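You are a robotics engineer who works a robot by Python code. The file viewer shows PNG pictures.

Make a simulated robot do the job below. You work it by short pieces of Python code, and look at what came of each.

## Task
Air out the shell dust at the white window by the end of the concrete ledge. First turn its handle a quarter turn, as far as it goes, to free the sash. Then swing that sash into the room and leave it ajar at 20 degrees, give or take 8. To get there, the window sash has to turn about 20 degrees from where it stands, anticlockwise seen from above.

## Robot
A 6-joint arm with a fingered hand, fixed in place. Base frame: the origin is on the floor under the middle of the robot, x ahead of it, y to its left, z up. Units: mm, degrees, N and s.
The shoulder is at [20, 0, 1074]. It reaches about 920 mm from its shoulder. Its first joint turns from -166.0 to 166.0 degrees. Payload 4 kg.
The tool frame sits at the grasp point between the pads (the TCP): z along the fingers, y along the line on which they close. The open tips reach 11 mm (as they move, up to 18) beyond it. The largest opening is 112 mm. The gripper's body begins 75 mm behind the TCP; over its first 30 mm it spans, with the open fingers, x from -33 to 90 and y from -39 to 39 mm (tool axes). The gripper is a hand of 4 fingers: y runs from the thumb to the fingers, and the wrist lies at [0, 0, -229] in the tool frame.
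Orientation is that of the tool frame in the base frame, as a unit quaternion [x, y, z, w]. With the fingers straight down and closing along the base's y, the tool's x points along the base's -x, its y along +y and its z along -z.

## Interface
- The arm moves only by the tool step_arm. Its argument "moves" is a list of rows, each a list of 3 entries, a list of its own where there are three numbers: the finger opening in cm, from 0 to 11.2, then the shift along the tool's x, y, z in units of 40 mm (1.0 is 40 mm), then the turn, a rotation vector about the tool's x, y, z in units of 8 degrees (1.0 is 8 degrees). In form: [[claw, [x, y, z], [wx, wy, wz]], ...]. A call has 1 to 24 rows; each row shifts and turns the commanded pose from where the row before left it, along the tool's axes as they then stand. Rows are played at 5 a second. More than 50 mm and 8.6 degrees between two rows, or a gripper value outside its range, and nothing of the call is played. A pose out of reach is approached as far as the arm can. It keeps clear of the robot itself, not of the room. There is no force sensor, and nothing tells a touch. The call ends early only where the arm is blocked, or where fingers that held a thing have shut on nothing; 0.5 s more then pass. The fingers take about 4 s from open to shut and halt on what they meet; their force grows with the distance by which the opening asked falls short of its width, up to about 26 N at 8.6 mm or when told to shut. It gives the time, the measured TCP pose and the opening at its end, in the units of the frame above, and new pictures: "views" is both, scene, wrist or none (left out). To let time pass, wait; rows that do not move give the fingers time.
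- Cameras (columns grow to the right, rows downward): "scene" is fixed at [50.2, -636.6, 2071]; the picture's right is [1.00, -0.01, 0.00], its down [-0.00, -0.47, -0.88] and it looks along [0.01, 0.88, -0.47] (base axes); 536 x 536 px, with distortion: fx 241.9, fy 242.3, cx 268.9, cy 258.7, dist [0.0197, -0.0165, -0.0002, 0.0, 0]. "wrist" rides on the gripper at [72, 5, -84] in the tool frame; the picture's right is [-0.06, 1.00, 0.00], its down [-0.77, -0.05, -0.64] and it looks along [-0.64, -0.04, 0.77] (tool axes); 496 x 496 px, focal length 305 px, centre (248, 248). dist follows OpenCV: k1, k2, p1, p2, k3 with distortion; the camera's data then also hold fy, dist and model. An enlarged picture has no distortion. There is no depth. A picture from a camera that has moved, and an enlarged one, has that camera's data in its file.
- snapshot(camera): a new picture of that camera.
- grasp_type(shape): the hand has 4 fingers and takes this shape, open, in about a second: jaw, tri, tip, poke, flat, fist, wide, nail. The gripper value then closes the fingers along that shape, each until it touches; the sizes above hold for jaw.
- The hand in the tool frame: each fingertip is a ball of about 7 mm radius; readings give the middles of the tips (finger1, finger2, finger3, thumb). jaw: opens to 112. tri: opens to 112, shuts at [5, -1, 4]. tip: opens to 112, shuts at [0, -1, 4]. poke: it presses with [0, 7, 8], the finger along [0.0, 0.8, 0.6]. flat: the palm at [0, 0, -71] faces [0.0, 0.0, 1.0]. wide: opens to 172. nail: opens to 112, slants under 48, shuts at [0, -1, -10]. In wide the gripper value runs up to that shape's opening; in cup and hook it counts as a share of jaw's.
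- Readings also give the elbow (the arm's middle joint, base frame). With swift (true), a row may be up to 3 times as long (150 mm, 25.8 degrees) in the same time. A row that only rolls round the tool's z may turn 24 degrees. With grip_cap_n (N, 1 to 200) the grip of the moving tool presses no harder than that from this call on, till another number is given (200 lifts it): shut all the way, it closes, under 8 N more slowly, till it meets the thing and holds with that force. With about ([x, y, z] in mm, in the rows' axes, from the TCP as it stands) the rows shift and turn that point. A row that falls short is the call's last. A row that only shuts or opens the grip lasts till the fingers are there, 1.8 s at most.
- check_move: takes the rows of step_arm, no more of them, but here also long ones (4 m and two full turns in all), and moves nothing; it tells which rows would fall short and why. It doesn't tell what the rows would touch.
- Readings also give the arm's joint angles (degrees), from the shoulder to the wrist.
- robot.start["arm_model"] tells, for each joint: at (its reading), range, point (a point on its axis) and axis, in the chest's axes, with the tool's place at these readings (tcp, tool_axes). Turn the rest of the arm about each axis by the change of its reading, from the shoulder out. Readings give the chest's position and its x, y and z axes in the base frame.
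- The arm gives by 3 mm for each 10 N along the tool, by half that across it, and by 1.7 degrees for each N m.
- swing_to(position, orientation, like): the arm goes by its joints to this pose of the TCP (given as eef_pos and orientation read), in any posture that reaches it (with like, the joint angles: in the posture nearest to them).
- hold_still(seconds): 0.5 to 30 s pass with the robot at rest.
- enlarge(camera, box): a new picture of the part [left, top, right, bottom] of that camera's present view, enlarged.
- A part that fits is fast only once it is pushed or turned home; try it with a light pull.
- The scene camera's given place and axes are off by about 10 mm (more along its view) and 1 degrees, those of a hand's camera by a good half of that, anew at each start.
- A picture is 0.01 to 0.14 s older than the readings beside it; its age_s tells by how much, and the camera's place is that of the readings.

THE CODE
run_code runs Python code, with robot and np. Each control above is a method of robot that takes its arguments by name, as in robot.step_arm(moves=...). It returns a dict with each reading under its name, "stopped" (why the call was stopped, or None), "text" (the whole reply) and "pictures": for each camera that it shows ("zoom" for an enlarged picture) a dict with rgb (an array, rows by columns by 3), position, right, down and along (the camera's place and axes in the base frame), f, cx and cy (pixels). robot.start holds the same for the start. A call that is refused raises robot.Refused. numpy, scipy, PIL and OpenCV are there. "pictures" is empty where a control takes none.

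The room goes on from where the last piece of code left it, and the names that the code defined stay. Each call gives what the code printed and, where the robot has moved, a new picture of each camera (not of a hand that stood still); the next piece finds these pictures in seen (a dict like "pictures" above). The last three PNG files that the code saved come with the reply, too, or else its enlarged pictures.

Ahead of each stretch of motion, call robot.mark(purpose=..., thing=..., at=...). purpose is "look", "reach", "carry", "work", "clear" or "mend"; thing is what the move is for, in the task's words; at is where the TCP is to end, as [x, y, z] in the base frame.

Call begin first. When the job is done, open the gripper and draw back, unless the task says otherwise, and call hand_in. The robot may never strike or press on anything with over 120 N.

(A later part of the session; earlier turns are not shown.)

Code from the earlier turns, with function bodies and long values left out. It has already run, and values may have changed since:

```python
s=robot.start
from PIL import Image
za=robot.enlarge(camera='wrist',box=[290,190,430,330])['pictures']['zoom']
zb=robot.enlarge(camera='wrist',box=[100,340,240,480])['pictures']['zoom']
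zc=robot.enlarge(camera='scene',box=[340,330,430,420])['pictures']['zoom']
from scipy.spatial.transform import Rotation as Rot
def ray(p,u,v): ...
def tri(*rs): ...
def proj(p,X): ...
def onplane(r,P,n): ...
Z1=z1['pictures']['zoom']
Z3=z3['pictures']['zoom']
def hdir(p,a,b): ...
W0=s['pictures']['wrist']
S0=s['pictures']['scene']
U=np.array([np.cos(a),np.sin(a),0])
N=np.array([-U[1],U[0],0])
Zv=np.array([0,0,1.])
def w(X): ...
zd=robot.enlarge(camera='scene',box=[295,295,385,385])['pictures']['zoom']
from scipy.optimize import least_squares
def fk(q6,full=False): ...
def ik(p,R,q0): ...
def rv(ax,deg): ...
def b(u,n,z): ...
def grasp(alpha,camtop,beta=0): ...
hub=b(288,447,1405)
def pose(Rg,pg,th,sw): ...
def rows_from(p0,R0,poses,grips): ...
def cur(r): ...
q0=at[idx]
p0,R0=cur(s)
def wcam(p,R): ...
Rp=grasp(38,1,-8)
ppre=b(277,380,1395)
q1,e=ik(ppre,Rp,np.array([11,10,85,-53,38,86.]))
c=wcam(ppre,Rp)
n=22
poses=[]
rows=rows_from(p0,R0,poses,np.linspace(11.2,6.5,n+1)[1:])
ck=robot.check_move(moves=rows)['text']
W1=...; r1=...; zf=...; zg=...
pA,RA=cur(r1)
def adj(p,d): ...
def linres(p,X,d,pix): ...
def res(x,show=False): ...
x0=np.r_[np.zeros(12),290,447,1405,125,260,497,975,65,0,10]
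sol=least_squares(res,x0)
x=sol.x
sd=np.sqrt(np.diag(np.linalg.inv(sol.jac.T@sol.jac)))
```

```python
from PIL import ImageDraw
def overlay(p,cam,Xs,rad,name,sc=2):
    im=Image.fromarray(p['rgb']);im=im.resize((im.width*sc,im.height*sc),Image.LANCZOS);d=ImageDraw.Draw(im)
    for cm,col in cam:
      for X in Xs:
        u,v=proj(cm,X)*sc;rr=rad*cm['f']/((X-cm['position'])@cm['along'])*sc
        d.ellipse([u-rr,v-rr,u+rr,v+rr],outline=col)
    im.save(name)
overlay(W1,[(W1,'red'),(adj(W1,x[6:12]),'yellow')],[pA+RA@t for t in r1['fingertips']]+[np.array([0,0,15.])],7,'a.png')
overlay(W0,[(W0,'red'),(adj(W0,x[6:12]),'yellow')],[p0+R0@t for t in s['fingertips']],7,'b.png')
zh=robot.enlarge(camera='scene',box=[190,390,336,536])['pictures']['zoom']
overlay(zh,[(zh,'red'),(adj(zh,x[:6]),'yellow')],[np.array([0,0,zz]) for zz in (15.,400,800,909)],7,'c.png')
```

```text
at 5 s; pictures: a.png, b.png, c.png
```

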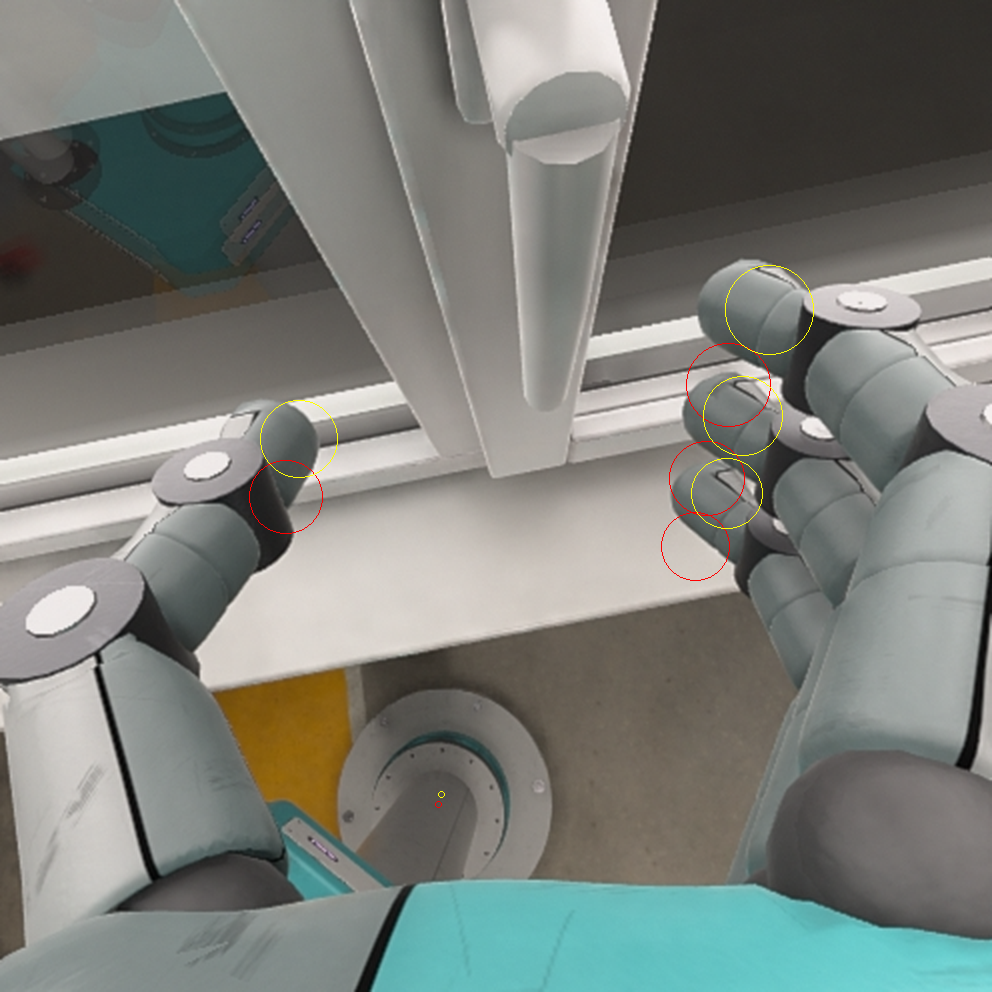

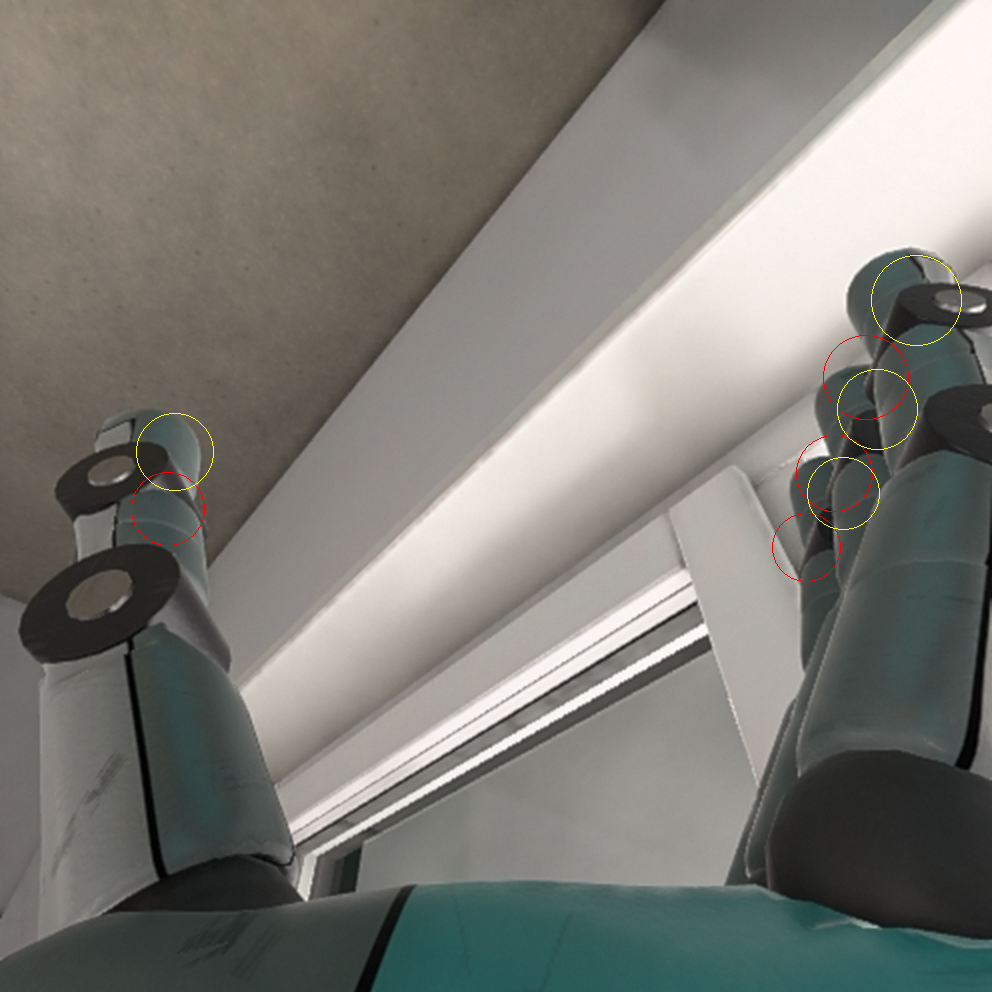

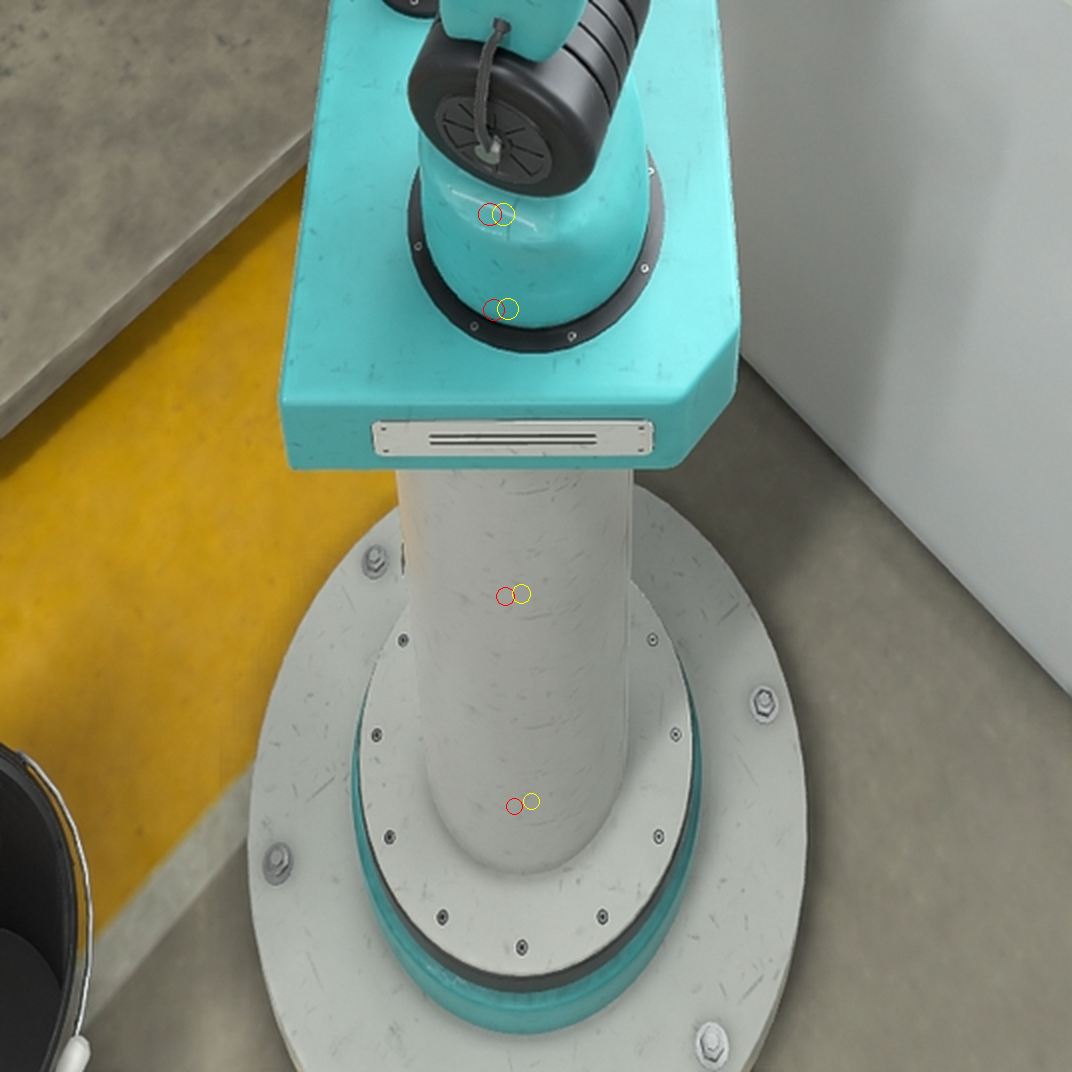

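```python
def res2(x):
    o=list(res(x));dw=x[6:12]
    o[-6:]=dw/[7,7,9,.6,.6,.6]
    for i in range(30,36):o[i]*=0.4
    for t,uv in zip(r1['fingertips'],[(372.5,152.5),(362,206),(353.5,247),(139,220)]):o.extend((proj(adj(W1,dw),pA+RA@t)-uv)/2)
    for t,uv in zip(s['fingertips'],[(448,148),(429,203),(413,246),(79,225)]):o.extend((proj(adj(W0,dw),p0+R0@t)-uv)/2.5)
    return np.array(o)
sol=least_squares(res2,x);x=sol.x;sd=np.sqrt(np.diag(np.linalg.inv(sol.jac.T@sol.jac)))
print(x[:6],x[6:12]);print(x[12:]);print(sd[12:]);print(sol.fun.round(1))
ds,dw=x[:6],x[6:12];D=x[17]
print('far joint',w(onplane(ray(adj(zb,dw),143,179),N*D,N)))
print('plate',[w(onplane(ray(adj(Z1,ds),*q),N*(D-4),N)) for q in [(283,154),(326,172),(301,254)]])
print('top',w(onplane(ray(adj(Z3,ds),331,141),N*D,N)),w(onplane(ray(adj(Z3,ds),384,138),N*D,N)))
print('left frame',w(onplane(ray(adj(S0,ds),247,103),N*(D+15),N)))
print('floor line',w(onplane(ray(adj(W0,dw),333,0),[0,0,0],Zv)),w(onplane(ray(adj(zh,ds),535,350),[0,0,0],Zv)))
print('tcp now',w(pA))
```

```text
[ 4.275 -2.528  7.529 -0.244 -0.402  0.304] [-0.088 10.438  5.589 -0.34  -0.427  0.314]
[ 293.418  418.02  1417.265  113.904  262.768  463.596 1021.714   61.235
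    0.016    8.275]
[0.539 1.547 1.741 1.456 0.912 2.639 4.409 1.192 0.243 0.223]
[-0.3 -0.1  0.3  0.3  1.9  1.7 -0.5 -1.3  0.1  0.1 -0.9 -0.5 -0.3 -0.5
  1.1  1.3 -0.2 -0.9 -0.3  0.5 -0.6 -0.2 -0.1 -0.3 -0.9 -0.3 -0.3  0.1
 -0.4 -0.8 -0.6  0.  -0.7  0.  -0.5  0.1  0.1  0.1  0.1  1.2  0.4  0.4
 -0.4 -0.2 -0.5  0.5  0.6 -0.4  0.6 -0.3 -0.6  0.4 -0.   1.5  0.6 -0.6
 -0.7  0.5  0.5  0.4 -0.1  0.4  0.8 -0.6  0.7 -0.6 -0.3  0.1  0.1  0.2
  0.3 -0.1 -0.1  0.2]
far joint [ 955.522  463.596 1013.365]
plate [array([ 278.572,  459.596, 1450.739]), array([ 305.968,  459.596, 1451.406]), array([ 305.72 ,  459.596, 1381.002])]
top [ 264.382  463.596 2151.999] [ 324.777  463.596 2150.178]
left frame [-534.601  478.596 2177.135]
floor line [  0.62  394.232   0.   ] [295.882 394.777   0.   ]
tcp now [ 275.842  378.514 1395.8  ]
at 5 s; pictures: none, as the robot has not moved
```

```python
hub=b(293,418.5,1417);hinge=b(1017,463,0)
print('bar front',w(onplane(ray(adj(zf,dw),320,156),hub,Zv)),'hub top',w(onplane(ray(adj(zf,dw),308,70),hub,N)))
for nm,P,(pp,RR),L in [('66',W1,(pA,RA),[((430,150),28),((505,205),28),((103,232),9),((30,305),10)]),('112',W0,(p0,R0),[((480,150),28),((55,235),9),((50,297),10)])]:
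    for uv,xx in L:print(nm,RR.T@(onplane(ray(adj(P,dw),*uv),pp+RR[:,0]*xx,RR[:,0])-pp))
for al in (30,35,40,45,50):
    Rg=grasp(al,1);pg=hub-76*Zv+Rg[:,2]*4
    q=np.array([11,10,85,-53,38,86.])
    print('alpha',al, 'hub in tool',Rg.T@(hub-pg))
    for th,sw in [(0,0),(45,0),(90,0),(90,10),(90,15),(90,18),(90,20)]:
        q,e=ik(*pose(Rg,pg,th,sw),q);print('  ',th,sw,q.round(0),round(e,1))
```

```text
bar front [ 293.823  412.374 1417.   ] hub top [ 292.652  418.5   1427.283]
66 [ 28.     44.973 -15.961]
66 [ 28.     47.097 -41.279]
66 [  9.    -44.984 -15.794]
66 [ 10.    -51.142 -44.083]
112 [ 28.     57.161 -15.08 ]
112 [  9.    -58.877 -14.222]
112 [ 10.    -46.523 -40.153]
alpha 30 hub in tool [ 65.818   0.    -42.   ]
   0 0 [ 19.   6.  93. -60.  26.  81.] 0.0
   45 0 [ 13.  -0. 101. -34.  11.  34.] 0.0
   90 0 [ 10.  -2. 108. -26. -15.  -7.] 0.0
   90 10 [ 43.   2. 107. -69.  -7. -17.] 0.0
   90 15 [ 55.   8. 100. -85.  -2. -18.] 0.0
   90 18 [ 60.  13.  93. -93.   1. -16.] 0.0
   90 20 [ 63.  17.  88. -97.   2. -14.] 0.0
alpha 35 hub in tool [ 62.256  -0.    -47.592]
   0 0 [ 18.   7.  88. -60.  33.  85.] 0.0
   45 0 [  9.  -1. 100. -26.  16.  35.] 0.0
   90 0 [  5.  -3. 109. -15. -15.  -4.] 0.0
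   90 10 [ 41.  -2. 110. -62.  -9. -16.] 0.0
   90 15 [ 54.   4. 104. -80.  -3. -18.] 0.0
   90 18 [ 60.   9.  99. -88.  -1. -18.] 0.0
   90 20 [ 63.  13.  94. -93.   1. -17.] 0.0
alpha 40 hub in tool [ 58.219  -0.    -52.852]
   0 0 [ 16.   8.  83. -60.  40.  89.] 0.0
   45 0 [  4.  -2.  98. -17.  21.  35.] 0.0
   90 0 [ -2.  -4. 109.  -3. -16.  -1.] 0.0
   90 10 [ 38.  -5. 113. -54. -11. -14.] 0.0
   90 15 [ 53.   1. 108. -74.  -5. -18.] 0.0
   90 18 [ 60.   5. 103. -83.  -2. -19.] 0.0
   90 20 [ 63.   9.  99. -88.  -1. -18.] 0.0
alpha 45 hub in tool [ 53.74  -0.   -57.74]
   0 0 [ 14.  10.  77. -62.  46.  94.] 0.0
   45 0 [-1. -2. 96. -8. 25. 34.] 0.0
   90 0 [ -8.  -3. 109.   9. -16.   2.] 0.0
   90 10 [ 33.  -8. 115. -44. -12. -12.] 0.0
   90 15 [ 51.  -3. 112. -67.  -8. -17.] 0.0
   90 18 [ 59.   2. 107. -77.  -4. -19.] 0.0
   90 20 [ 63.   5. 104. -83.  -2. -19.] 0.0
alpha 50 hub in tool [ 48.852  -0.    -62.219]
   0 0 [ 13.  13.  69. -66.  54. 101.] 0.0
   45 0 [-6. -1. 94.  1. 30. 33.] 0.0
   90 0 [-15.  -2. 108.  20. -15.   6.] 0.0
   90 10 [ 27. -10. 117. -33. -14.  -9.] 0.0
   90 15 [ 48.  -6. 114. -59. -10. -16.] 0.0
   90 18 [ 57.  -2. 111. -71.  -6. -18.] 0.0
   90 20 [ 62.   2. 108. -77.  -4. -19.] 0.0
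at 5 s; pictures: none, as the robot has not moved
```

```python
from scipy.spatial.transform import Slerp
def slerp(Ra,Rb,t):return Ra@Rot.from_rotvec(Rot.from_matrix(Ra.T@Rb).as_rotvec()*t).as_matrix()
Rg=grasp(38,1);pg=hub-76*Zv+Rg[:,2]*1.5
wa,wb=w(pA),w(pg)
poses=[]
for t,tl in [(.2,.45),(.5,.85),(.8,1),(1,1)]:
    ww=wa+(wb-wa)*np.array([tl,t,t]);poses.append((b(*ww),slerp(RA,Rg,tl)))
rows=rows_from(pA,RA,poses,[6.5,6.0,5.4,4.8])
robot.mark(purpose='reach',thing='window handle',at=pg.tolist())
r=robot.step_arm(moves=rows,views='both');print(r['text']);r2=r;W2=r['pictures']['wrist']
pB,RB=cur(r);print(w(pB),w(pg),np.degrees(Rot.from_matrix(Rg.T@RB).as_rotvec()))
overlay(W2,[(adj(W2,dw),'yellow')],[hub-Zv*d for d in (40,76,114)],8.3,'a.png')
zi=robot.enlarge(camera='scene',box=[335,280,425,370])['pictures']['zoom'];Image.fromarray(zi['rgb']).save('b.png')
```

```text
time_s: 6.2
eef_pos: [503.2, 91.3, 1340.9]
orientation: [0.829, 0.345, 0.407, -0.167]
grip_width: 48.4
shape: jaw
fingertips: [[18.8, 31.0, 3.7], [0.1, 31.0, 4.8], [-19.5, 30.9, 4.3], [0.9, -31.9, 3.3]]
joint angles: [16.7, 7.3, 0.0, 85.1, -59.9, 36.6, 87.0]
elbow: [102.6, -25.6, 1459.1]
joints allow a turn about the tool's z of: [80.0, -260.0]
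chest position: [0.2, 0.6, 1073.6]
chest axes: [[1.0, 0.0, 0.0], [0.0, 1.0, 0.0], [0.0, 0.0, 1.0]]
[ 291.257  420.375 1340.9  ] [ 293.     419.682 1340.077] [-0.076  0.204 -0.227]
at 6 s; pictures: scene, wrist, a.png, b.png
```

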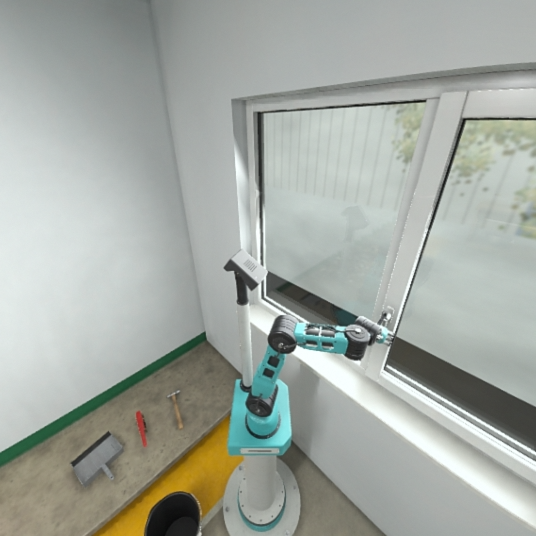

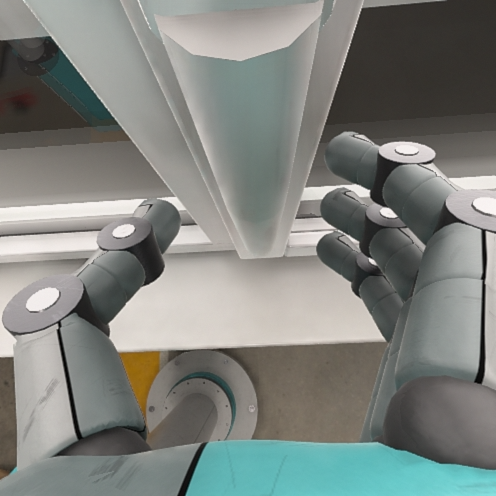

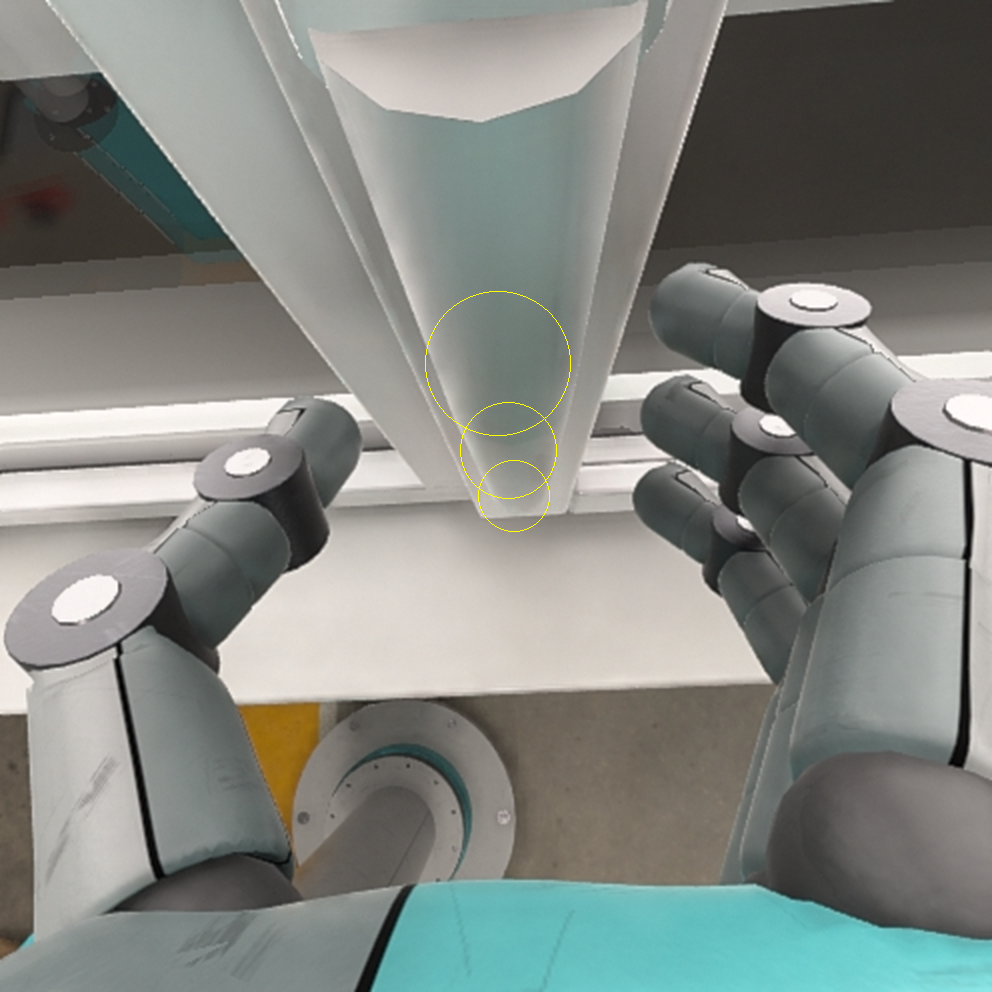

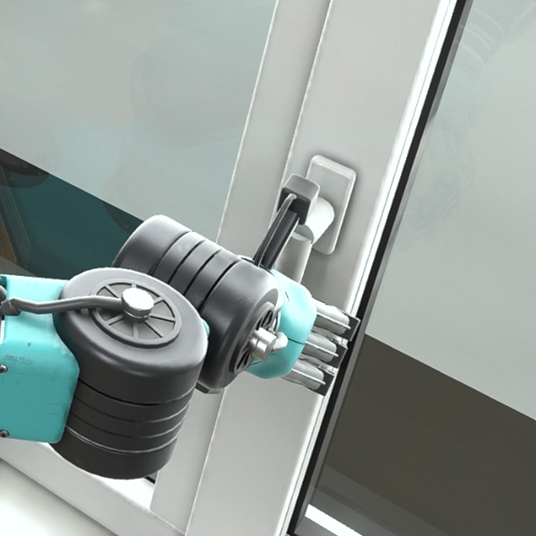

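```python
for a_,b_ in [((260,136),(155,16.5)),((362,116),(323,0.5)),((320,156),(241,60.5))]:
    X,e=tri(ray(adj(zf,dw),*a_),ray(adj(W2,dw),*b_));print(w(X),e)
print(w(adj(W2,dw)['position']),proj(adj(W2,dw),b(*x[16:19])))
```

```text
[ 285.335  418.63  1417.166] [0.4, 0.4]
[ 301.187  415.308 1420.36 ] [0.4, 0.4]
[ 293.92   412.532 1417.299] [0.3, 0.3]
[ 295.073  389.104 1442.341] [239.077 258.856]
at 6 s; pictures: none, as the robot has not moved
```

```python
hub=b(293.5,418.5,1417.2)
pt=pB+U*1.5
robot.mark(purpose='reach',thing='window handle',at=pt.tolist())
rows=rows_from(pB,RB,[(pt,RB),(pt,RB)],[3.8,0])
r=robot.step_arm(moves=rows,views='both');print(r['text']);r3=r
pC,RC=cur(r);print(w(pC),np.degrees(Rot.from_matrix(Rg.T@RC).as_rotvec()))
```

```text
time_s: 9.1
eef_pos: [504.1, 90.1, 1341.0]
orientation: [0.83, 0.346, 0.406, -0.166]
grip_width: 8.7
shape: jaw
fingertips: [[18.2, 5.2, 4.0], [0.2, 12.8, 3.5], [-19.4, 8.6, 5.3], [-0.2, -12.6, 3.0]]
joint angles: [16.8, 7.5, 0.0, 84.7, -60.0, 36.9, 87.0]
elbow: [105.8, -26.9, 1455.5]
joints allow a turn about the tool's z of: [80.0, -260.0]
chest position: [0.2, 0.6, 1073.6]
chest axes: [[1.0, 0.0, 0.0], [0.0, 1.0, 0.0], [0.0, 0.0, 1.0]]
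[ 292.742  420.163 1341.   ] [-0.104  0.004 -0.31 ]
at 9 s; pictures: scene, wrist
```

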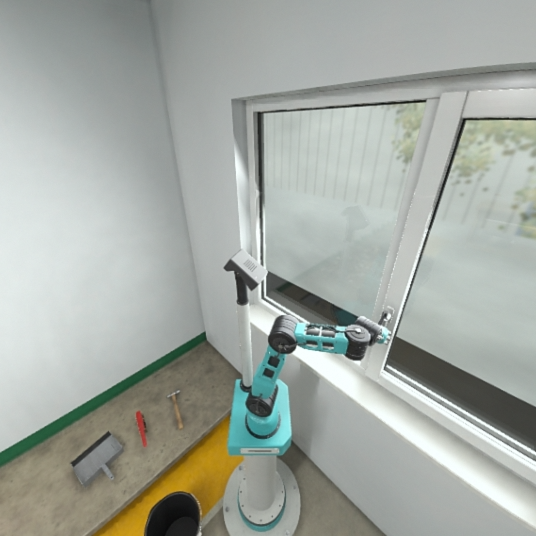

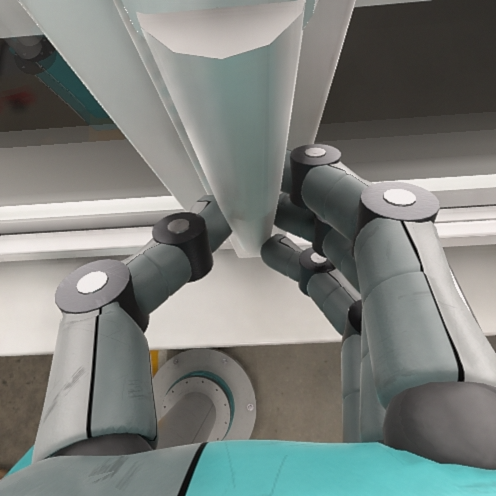

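```python
pG,RG=pC.copy(),RC.copy()
robot.mark(purpose='work',thing='window handle',at=pose(RG,pG,90,0)[0].tolist())
poses=[pose(RG,pG,t,0) for t in (4,8,12)]
r=robot.step_arm(moves=rows_from(pG,RG,poses,0),views='both');print(r['text']);cmd=poses[-1]
def rep(r):
    p,R=cur(r);print('meas',w(p),'cmd',w(cmd[0]),'roterr(wall)',w(np.degrees(Rot.from_matrix(R@cmd[1].T).as_rotvec())))
rep(r)
zi=robot.enlarge(camera='scene',box=[335,280,425,370])['pictures']['zoom']
```

```text
time_s: 10.1
eef_pos: [509.5, 85.6, 1341.9]
orientation: [0.807, 0.391, 0.434, -0.086]
grip_width: 10.9
shape: jaw
fingertips: [[18.3, 2.7, 3.0], [0.5, 9.4, 3.3], [-18.5, 2.7, 2.0], [-0.8, -17.3, 2.5]]
joint angles: [13.9, 4.2, 0.0, 89.0, -49.2, 35.4, 72.4]
elbow: [83.8, -15.2, 1459.1]
joints allow a turn about the tool's z of: [100.0, -240.0]
chest position: [-0.1, 0.5, 1073.1]
chest axes: [[1.0, 0.0, 0.0006], [0.0, 1.0, -0.0005], [-0.0006, 0.0005, 1.0]]
meas [ 299.743  420.799 1341.9  ] cmd [ 308.602  420.163 1342.508] roterr(wall) [-0.375  0.732  0.903]
at 10 s; pictures: scene, wrist, 026_zoom.png
```

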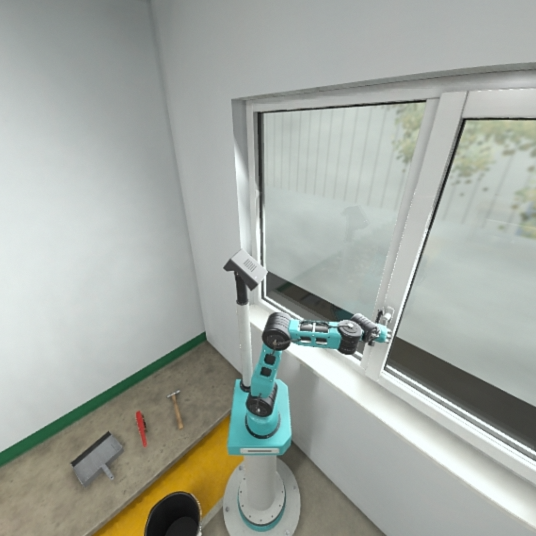

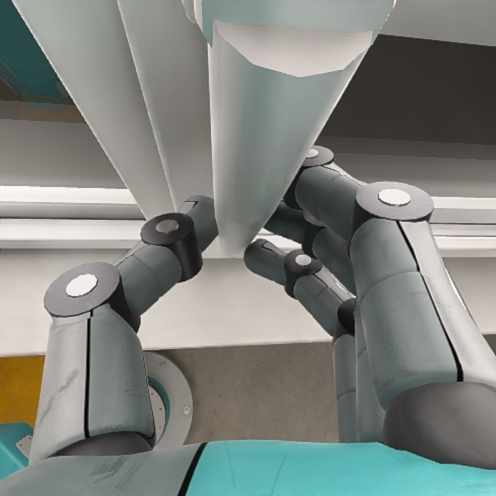

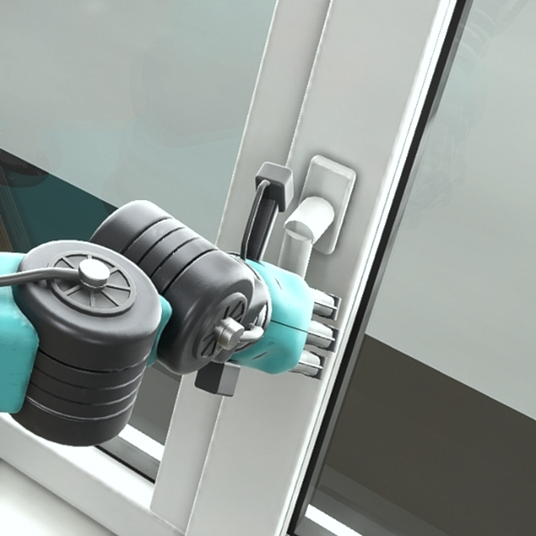

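```python
W4=r['pictures']['wrist'];W3=r3['pictures']['wrist']
Image.fromarray(W4['rgb']).resize((992,992),Image.LANCZOS).save('a.png')
zj=robot.enlarge(camera='scene',box=[340,280,430,370])['pictures']['zoom']
Image.fromarray(np.hstack([Z1['rgb'][180:300,230:320],zj['rgb'][180:300,230:320]])).resize((1260,840),Image.LANCZOS).save('b.png')
def bardir(P,l1,l2):
    c=adj(P,dw);n1=np.cross(ray(c,*l1[0])[1],ray(c,*l1[1])[1]);n2=np.cross(ray(c,*l2[0])[1],ray(c,*l2[1])[1])
    d=np.cross(n1,n2);d/=np.linalg.norm(d);d*=np.sign(d@c['along']);d=w(d);return d,np.degrees(np.arctan2(d[0],-d[2]))
print(bardir(W2,[(163,42),(232,225)],[(319,28),(280,218)]))
print(bardir(W3,[(146,38),(220,212)],[(302,28),(277,210)]))
print(bardir(W4,[(210,50),(214,200)],[(367,55),(272,214)]))
```

```text
(array([-0.008,  0.023, -1.   ]), np.float64(-0.44157249115440556))
(array([-0.003, -0.004, -1.   ]), np.float64(-0.1965138815094125))
(array([ 0.042,  0.015, -0.999]), np.float64(2.428874056207966))
at 10 s; pictures: a.png, b.png
```

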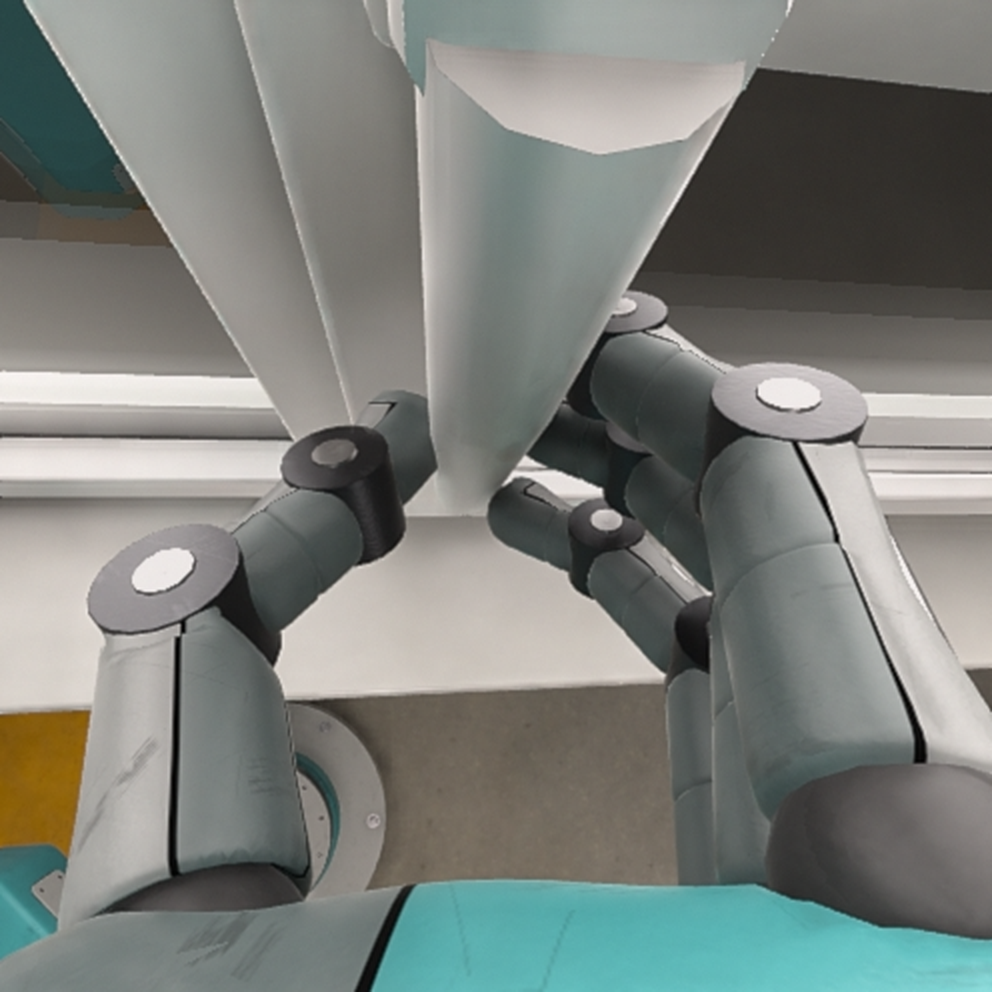

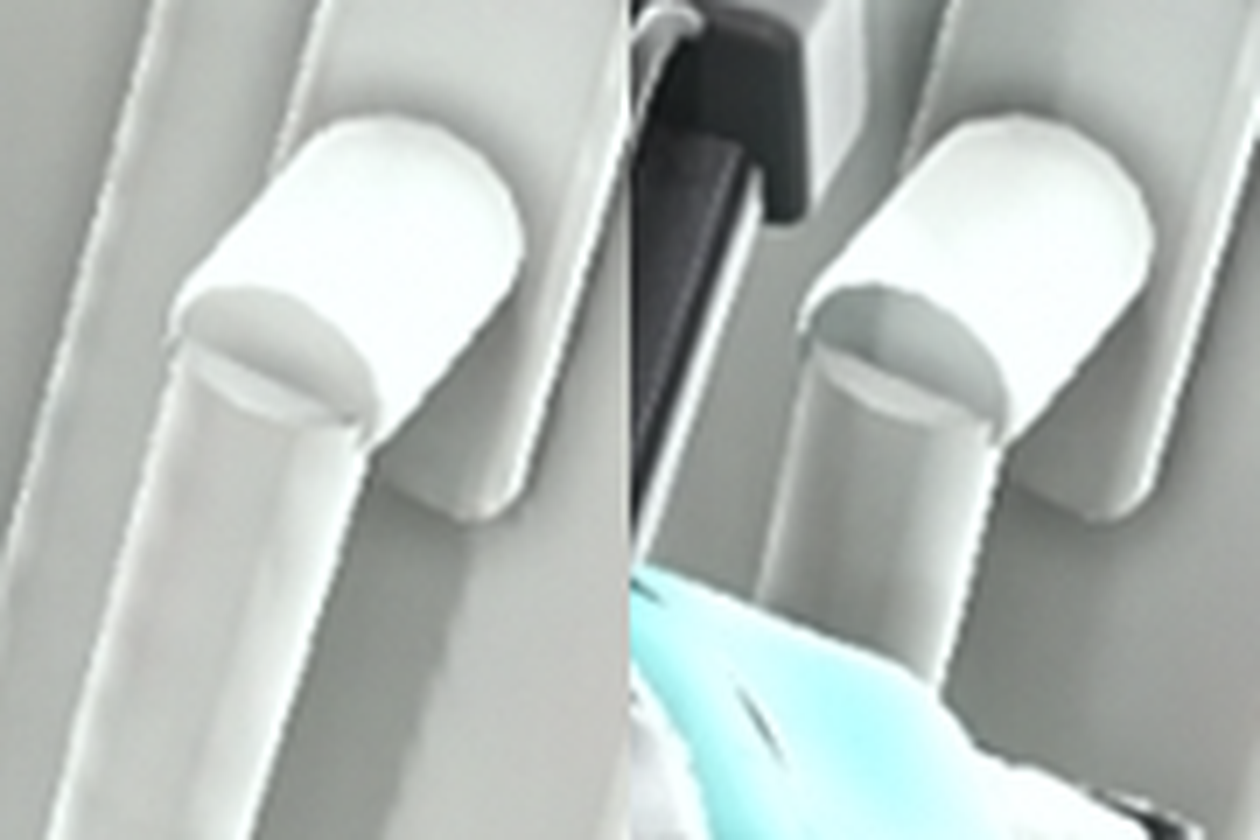

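```python
r=robot.hold_still(seconds=1.0);print(r['text']);rep(r)
W5=robot.snapshot(camera='wrist')['pictures']['wrist']
Image.fromarray(np.hstack([W4['rgb'][:280,130:410],W5['rgb'][:280,130:410]])).resize((1120,560),Image.LANCZOS).save('a.png')
```

```text
time_s: 11.1
eef_pos: [509.6, 85.6, 1341.9]
orientation: [0.807, 0.391, 0.434, -0.086]
grip_width: 10.7
shape: jaw
fingertips: [[18.3, 2.7, 3.0], [0.5, 9.4, 3.3], [-18.5, 2.7, 2.0], [-0.8, -17.3, 2.5]]
joint angles: [13.9, 4.2, 0.0, 89.0, -49.1, 35.4, 72.4]
elbow: [83.8, -15.2, 1459.1]
chest position: [-0.1, 0.5, 1073.1]
chest axes: [[1.0, 0.0, 0.0007], [0.0, 1.0, -0.0005], [-0.0007, 0.0005, 1.0]]
meas [ 299.813  420.87  1341.9  ] cmd [ 308.602  420.163 1342.508] roterr(wall) [-0.375  0.732  0.903]
at 11 s; pictures: scene, wrist, a.png
```

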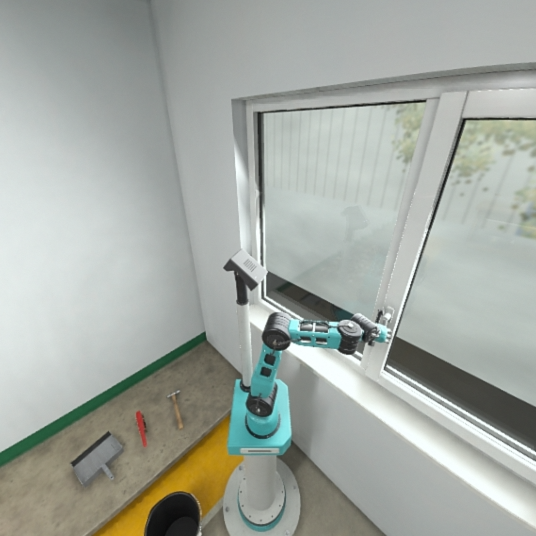

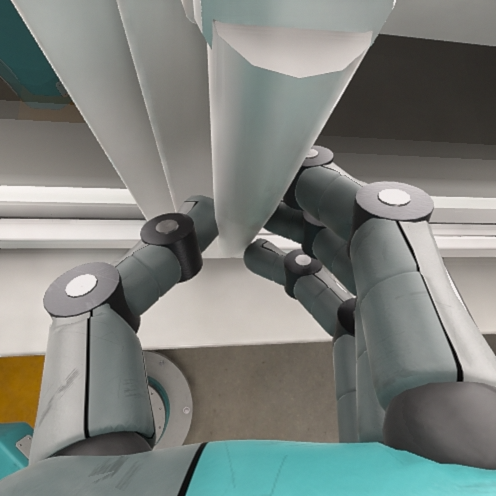

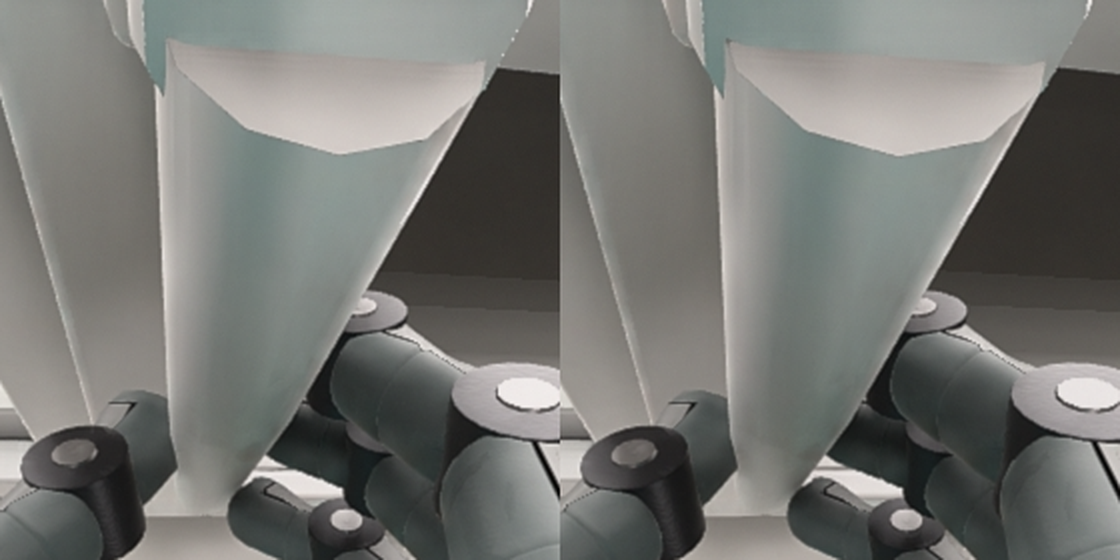

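```python
poses=[pose(RG,pG,t,0) for t in (16,)]
r=robot.step_arm(moves=rows_from(*cmd,poses,0),views='both');print(r['text']);cmd=poses[-1];rep(r)
def hang(r):
    p,R=cur(r);f=np.array(r['fingertips']);m=p+R@np.array([0,(f[1,1]+f[3,1])/2,0]);d=w(m-hub);return np.degrees(np.arctan2(d[0],-d[2]))
print(hang(r3),hang(r))
```

```text
time_s: 11.7
eef_pos: [513.7, 80.7, 1343.0]
orientation: [0.798, 0.403, 0.445, -0.057]
grip_width: 10.8
shape: jaw
fingertips: [[19.0, 1.6, 3.2], [0.5, 9.4, 3.3], [-19.1, 1.8, 1.9], [-0.8, -17.3, 2.5]]
joint angles: [12.9, 3.2, 0.0, 90.5, -45.0, 34.2, 67.2]
elbow: [77.4, -13.9, 1461.1]
joints allow a turn about the tool's z of: [100.0, -230.0]
chest position: [-0.1, 0.6, 1073.1]
chest axes: [[1.0, 0.0, 0.0007], [0.0, 1.0, -0.0006], [-0.0007, 0.0006, 1.0]]
meas [ 306.177  420.304 1343.   ] cmd [ 313.775  420.163 1343.743] roterr(wall) [-0.304  0.786  0.842]
-0.4945953129164688 6.7234525028282315
at 12 s; pictures: scene, wrist
```

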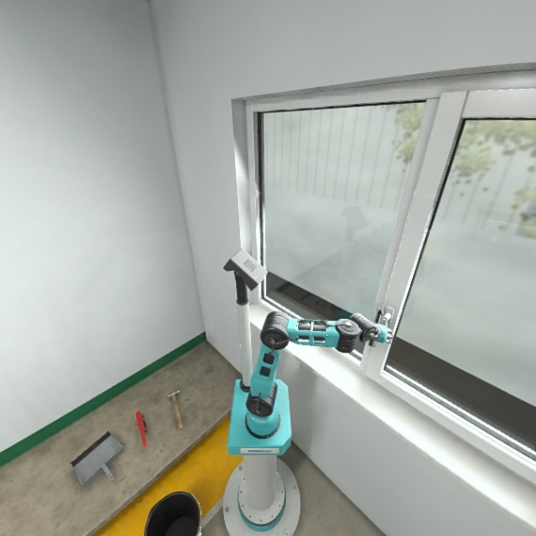

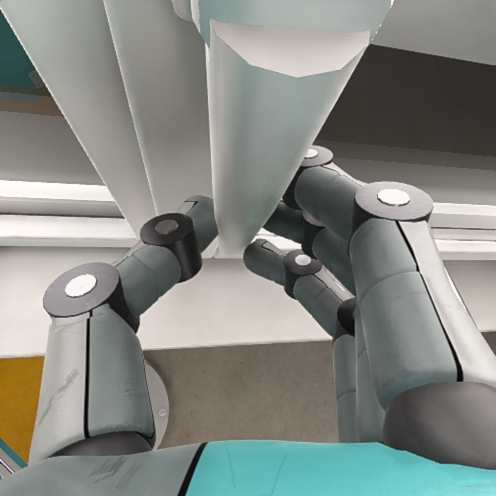

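```python
def tpose(th,lead,olead=0):
    p,R=pose(RG,pG,th,0);t=rv(-N,th)@U
    return p+t*lead,rv(-N,olead)@R
ths=np.linspace(7.2,91,17)[1:]
poses=[tpose(t,11.5,max(1,8.8-1.3*(i+1))) for i,t in enumerate(ths)]
rows=rows_from(*cmd,poses,0)
r=robot.step_arm(moves=rows,views='both');print(r['text']);cmd=poses[-1];rep(r);print(hang(r));r5=r
zi=robot.enlarge(camera='scene',box=[350,275,440,365])['pictures']['zoom']
```

```text
time_s: 15.2
eef_pos: [558.9, 36.4, 1413.5]
orientation: [0.465, 0.536, 0.521, 0.474]
grip_width: 11.7
shape: jaw
fingertips: [[19.0, 0.6, 2.7], [-0.3, 7.6, 1.9], [-19.1, 1.8, 1.9], [-0.4, -19.5, 2.8]]
joint angles: [0.3, -3.6, 0.0, 109.9, -7.3, -15.7, -3.3]
elbow: [33.9, 1.0, 1465.6]
joints allow a turn about the tool's z of: [170.0, -160.0]
chest position: [-0.6, 0.7, 1073.5]
chest axes: [[1.0, 0.0, -0.0001], [0.0, 1.0, -0.0001], [0.0001, 0.0001, 1.0]]
meas [ 369.463  420.941 1413.5  ] cmd [ 369.501  420.163 1429.27 ] roterr(wall) [-1.055  1.506 -0.258]
82.76938112743257
at 15 s; pictures: scene, wrist, 035_zoom.png
```

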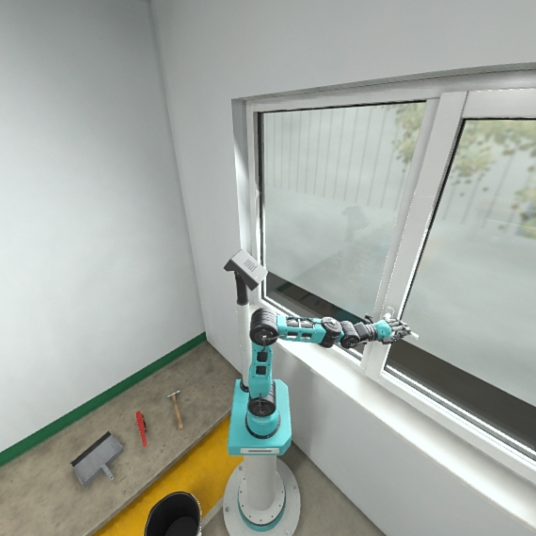

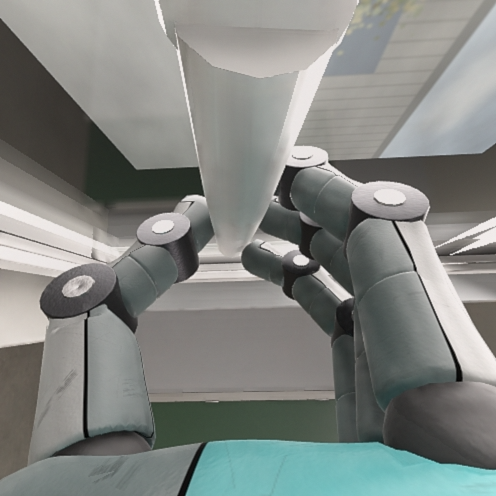

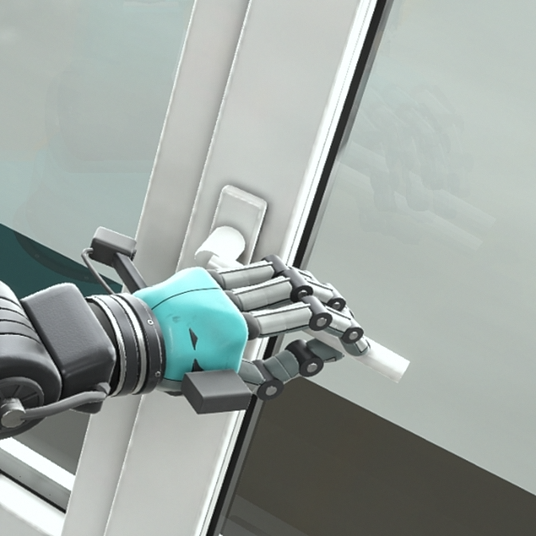

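```python
W6=r5['pictures']['wrist']
print(bardir(W6,[(178,50),(212,225)],[(339,47),(256,228)]))
X=w(onplane(ray(adj(zi,ds),402,371),hub,N)-hub);print(X,np.linalg.norm(X),np.degrees(np.arctan2(X[0],-X[2])))
X=w(onplane(ray(adj(Z1,ds),269,234.3),hub,N)-hub);print(X)
Image.fromarray(W6['rgb']).resize((992,992),Image.LANCZOS).save('a.png')
Image.fromarray(zi['rgb'][200:420,190:430]).resize((960,880),Image.LANCZOS).save('b.png')
```

```text
(array([ 0.992,  0.052, -0.118]), np.float64(83.20512005118213))
[116.754  -0.    -10.783] 117.25111758446187 84.72340136786158
[-0.392  0.    -0.22 ]
at 15 s; pictures: a.png, b.png
```

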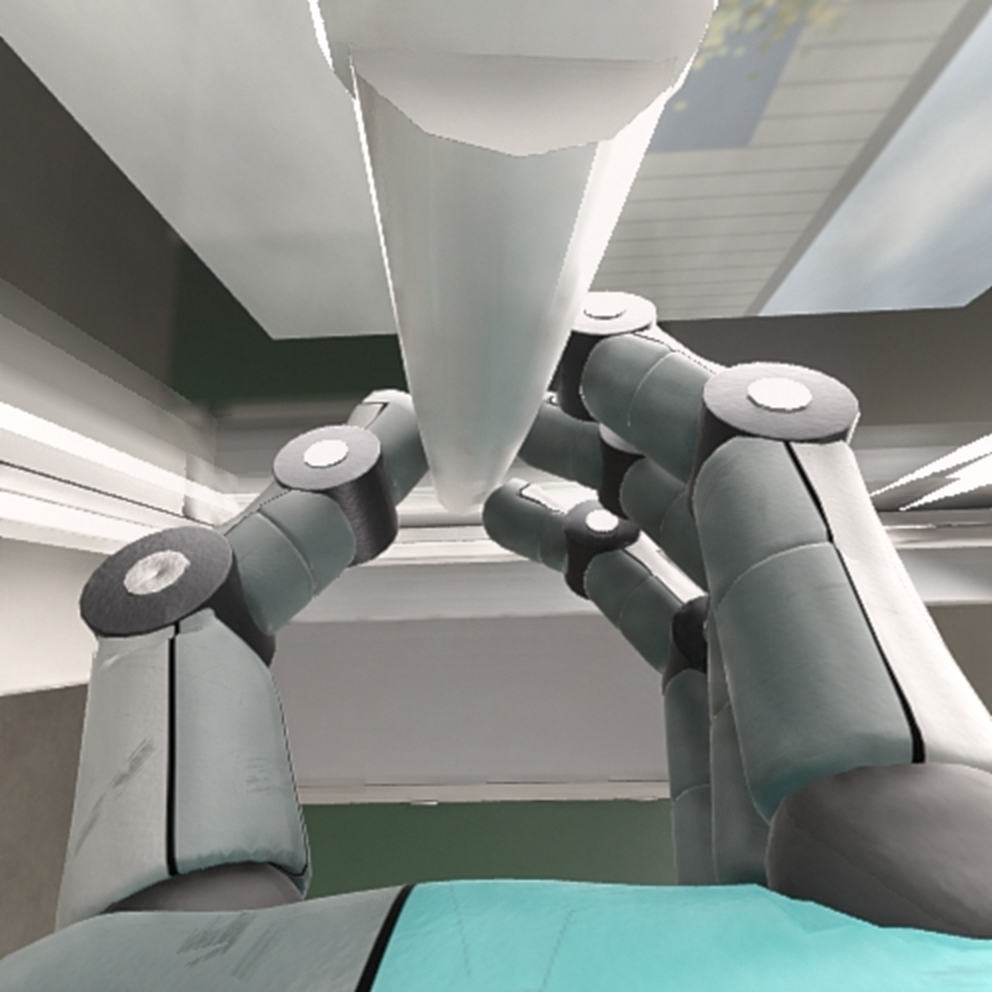

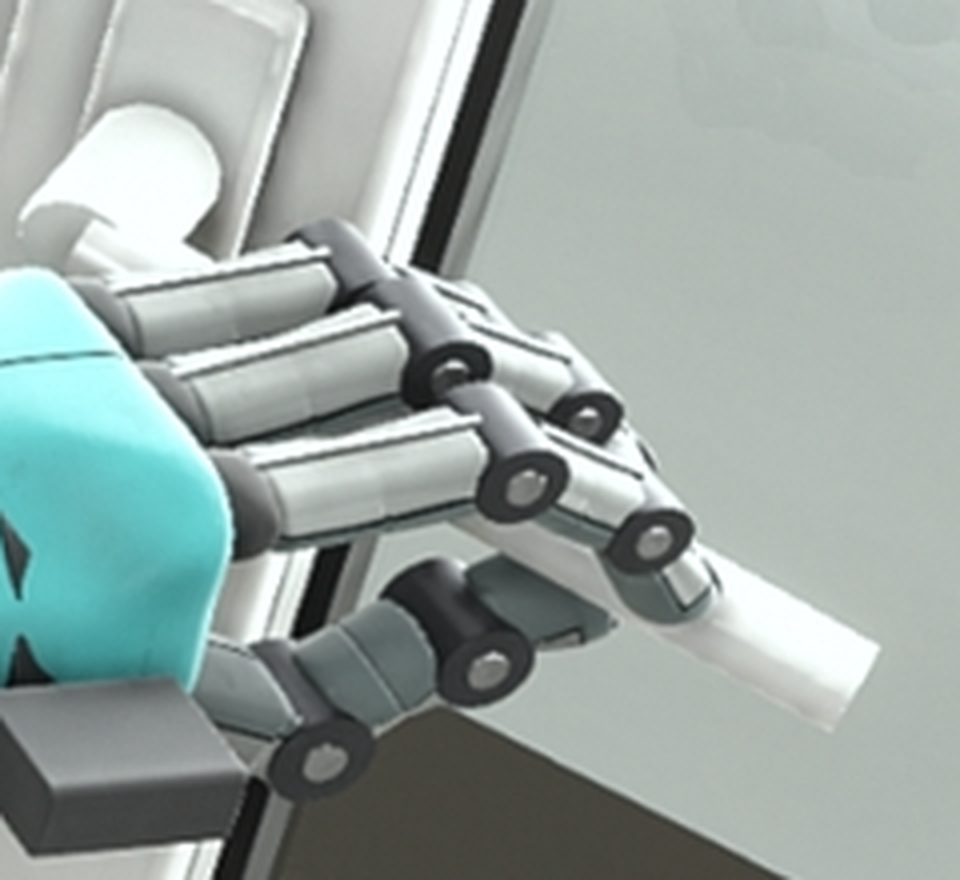

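```python
poses=[tpose(91,18.0,1)]
r=robot.step_arm(moves=rows_from(*cmd,poses,0),views='both');print(r['text']);cmd=poses[-1];rep(r);print(hang(r));r6=r
zk=robot.enlarge(camera='scene',box=[350,275,440,365])['pictures']['zoom']
def mark_tips(z,name):
    im=Image.fromarray(z['rgb'][200:420,190:430]).resize((960,880),Image.LANCZOS);d=ImageDraw.Draw(im)
    for th in (80,85,90,95):
        u,v=(proj(adj(z,ds),hub+rv(-N,th)@(-Zv*120))-[190,200])*4;d.ellipse([u-2,v-2,u+2,v+2],fill='red');d.text((u+5,v-4),str(th),fill='red')
    im.save(name)
mark_tips(zi,'a.png');mark_tips(zk,'b.png')
```

```text
time_s: 15.7
eef_pos: [558.9, 34.8, 1418.2]
orientation: [0.464, 0.536, 0.521, 0.475]
grip_width: 11.8
shape: jaw
fingertips: [[18.8, -0.2, 1.8], [0.9, 7.0, 2.2], [-19.1, 1.8, 1.9], [-0.4, -19.5, 2.8]]
joint angles: [0.3, -3.7, 0.0, 109.1, -7.3, -14.8, -3.3]
elbow: [32.8, -0.3, 1464.6]
joints allow a turn about the tool's z of: [170.0, -160.0]
chest position: [-0.5, 0.7, 1073.5]
chest axes: [[1.0, 0.0, -0.0002], [0.0, 1.0, -0.0001], [0.0002, 0.0001, 1.0]]
meas [ 370.595  419.809 1418.2  ] cmd [ 369.387  420.163 1435.769] roterr(wall) [-1.045  1.344 -0.258]
86.11115585622223
at 16 s; pictures: scene, wrist, a.png, b.png
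```

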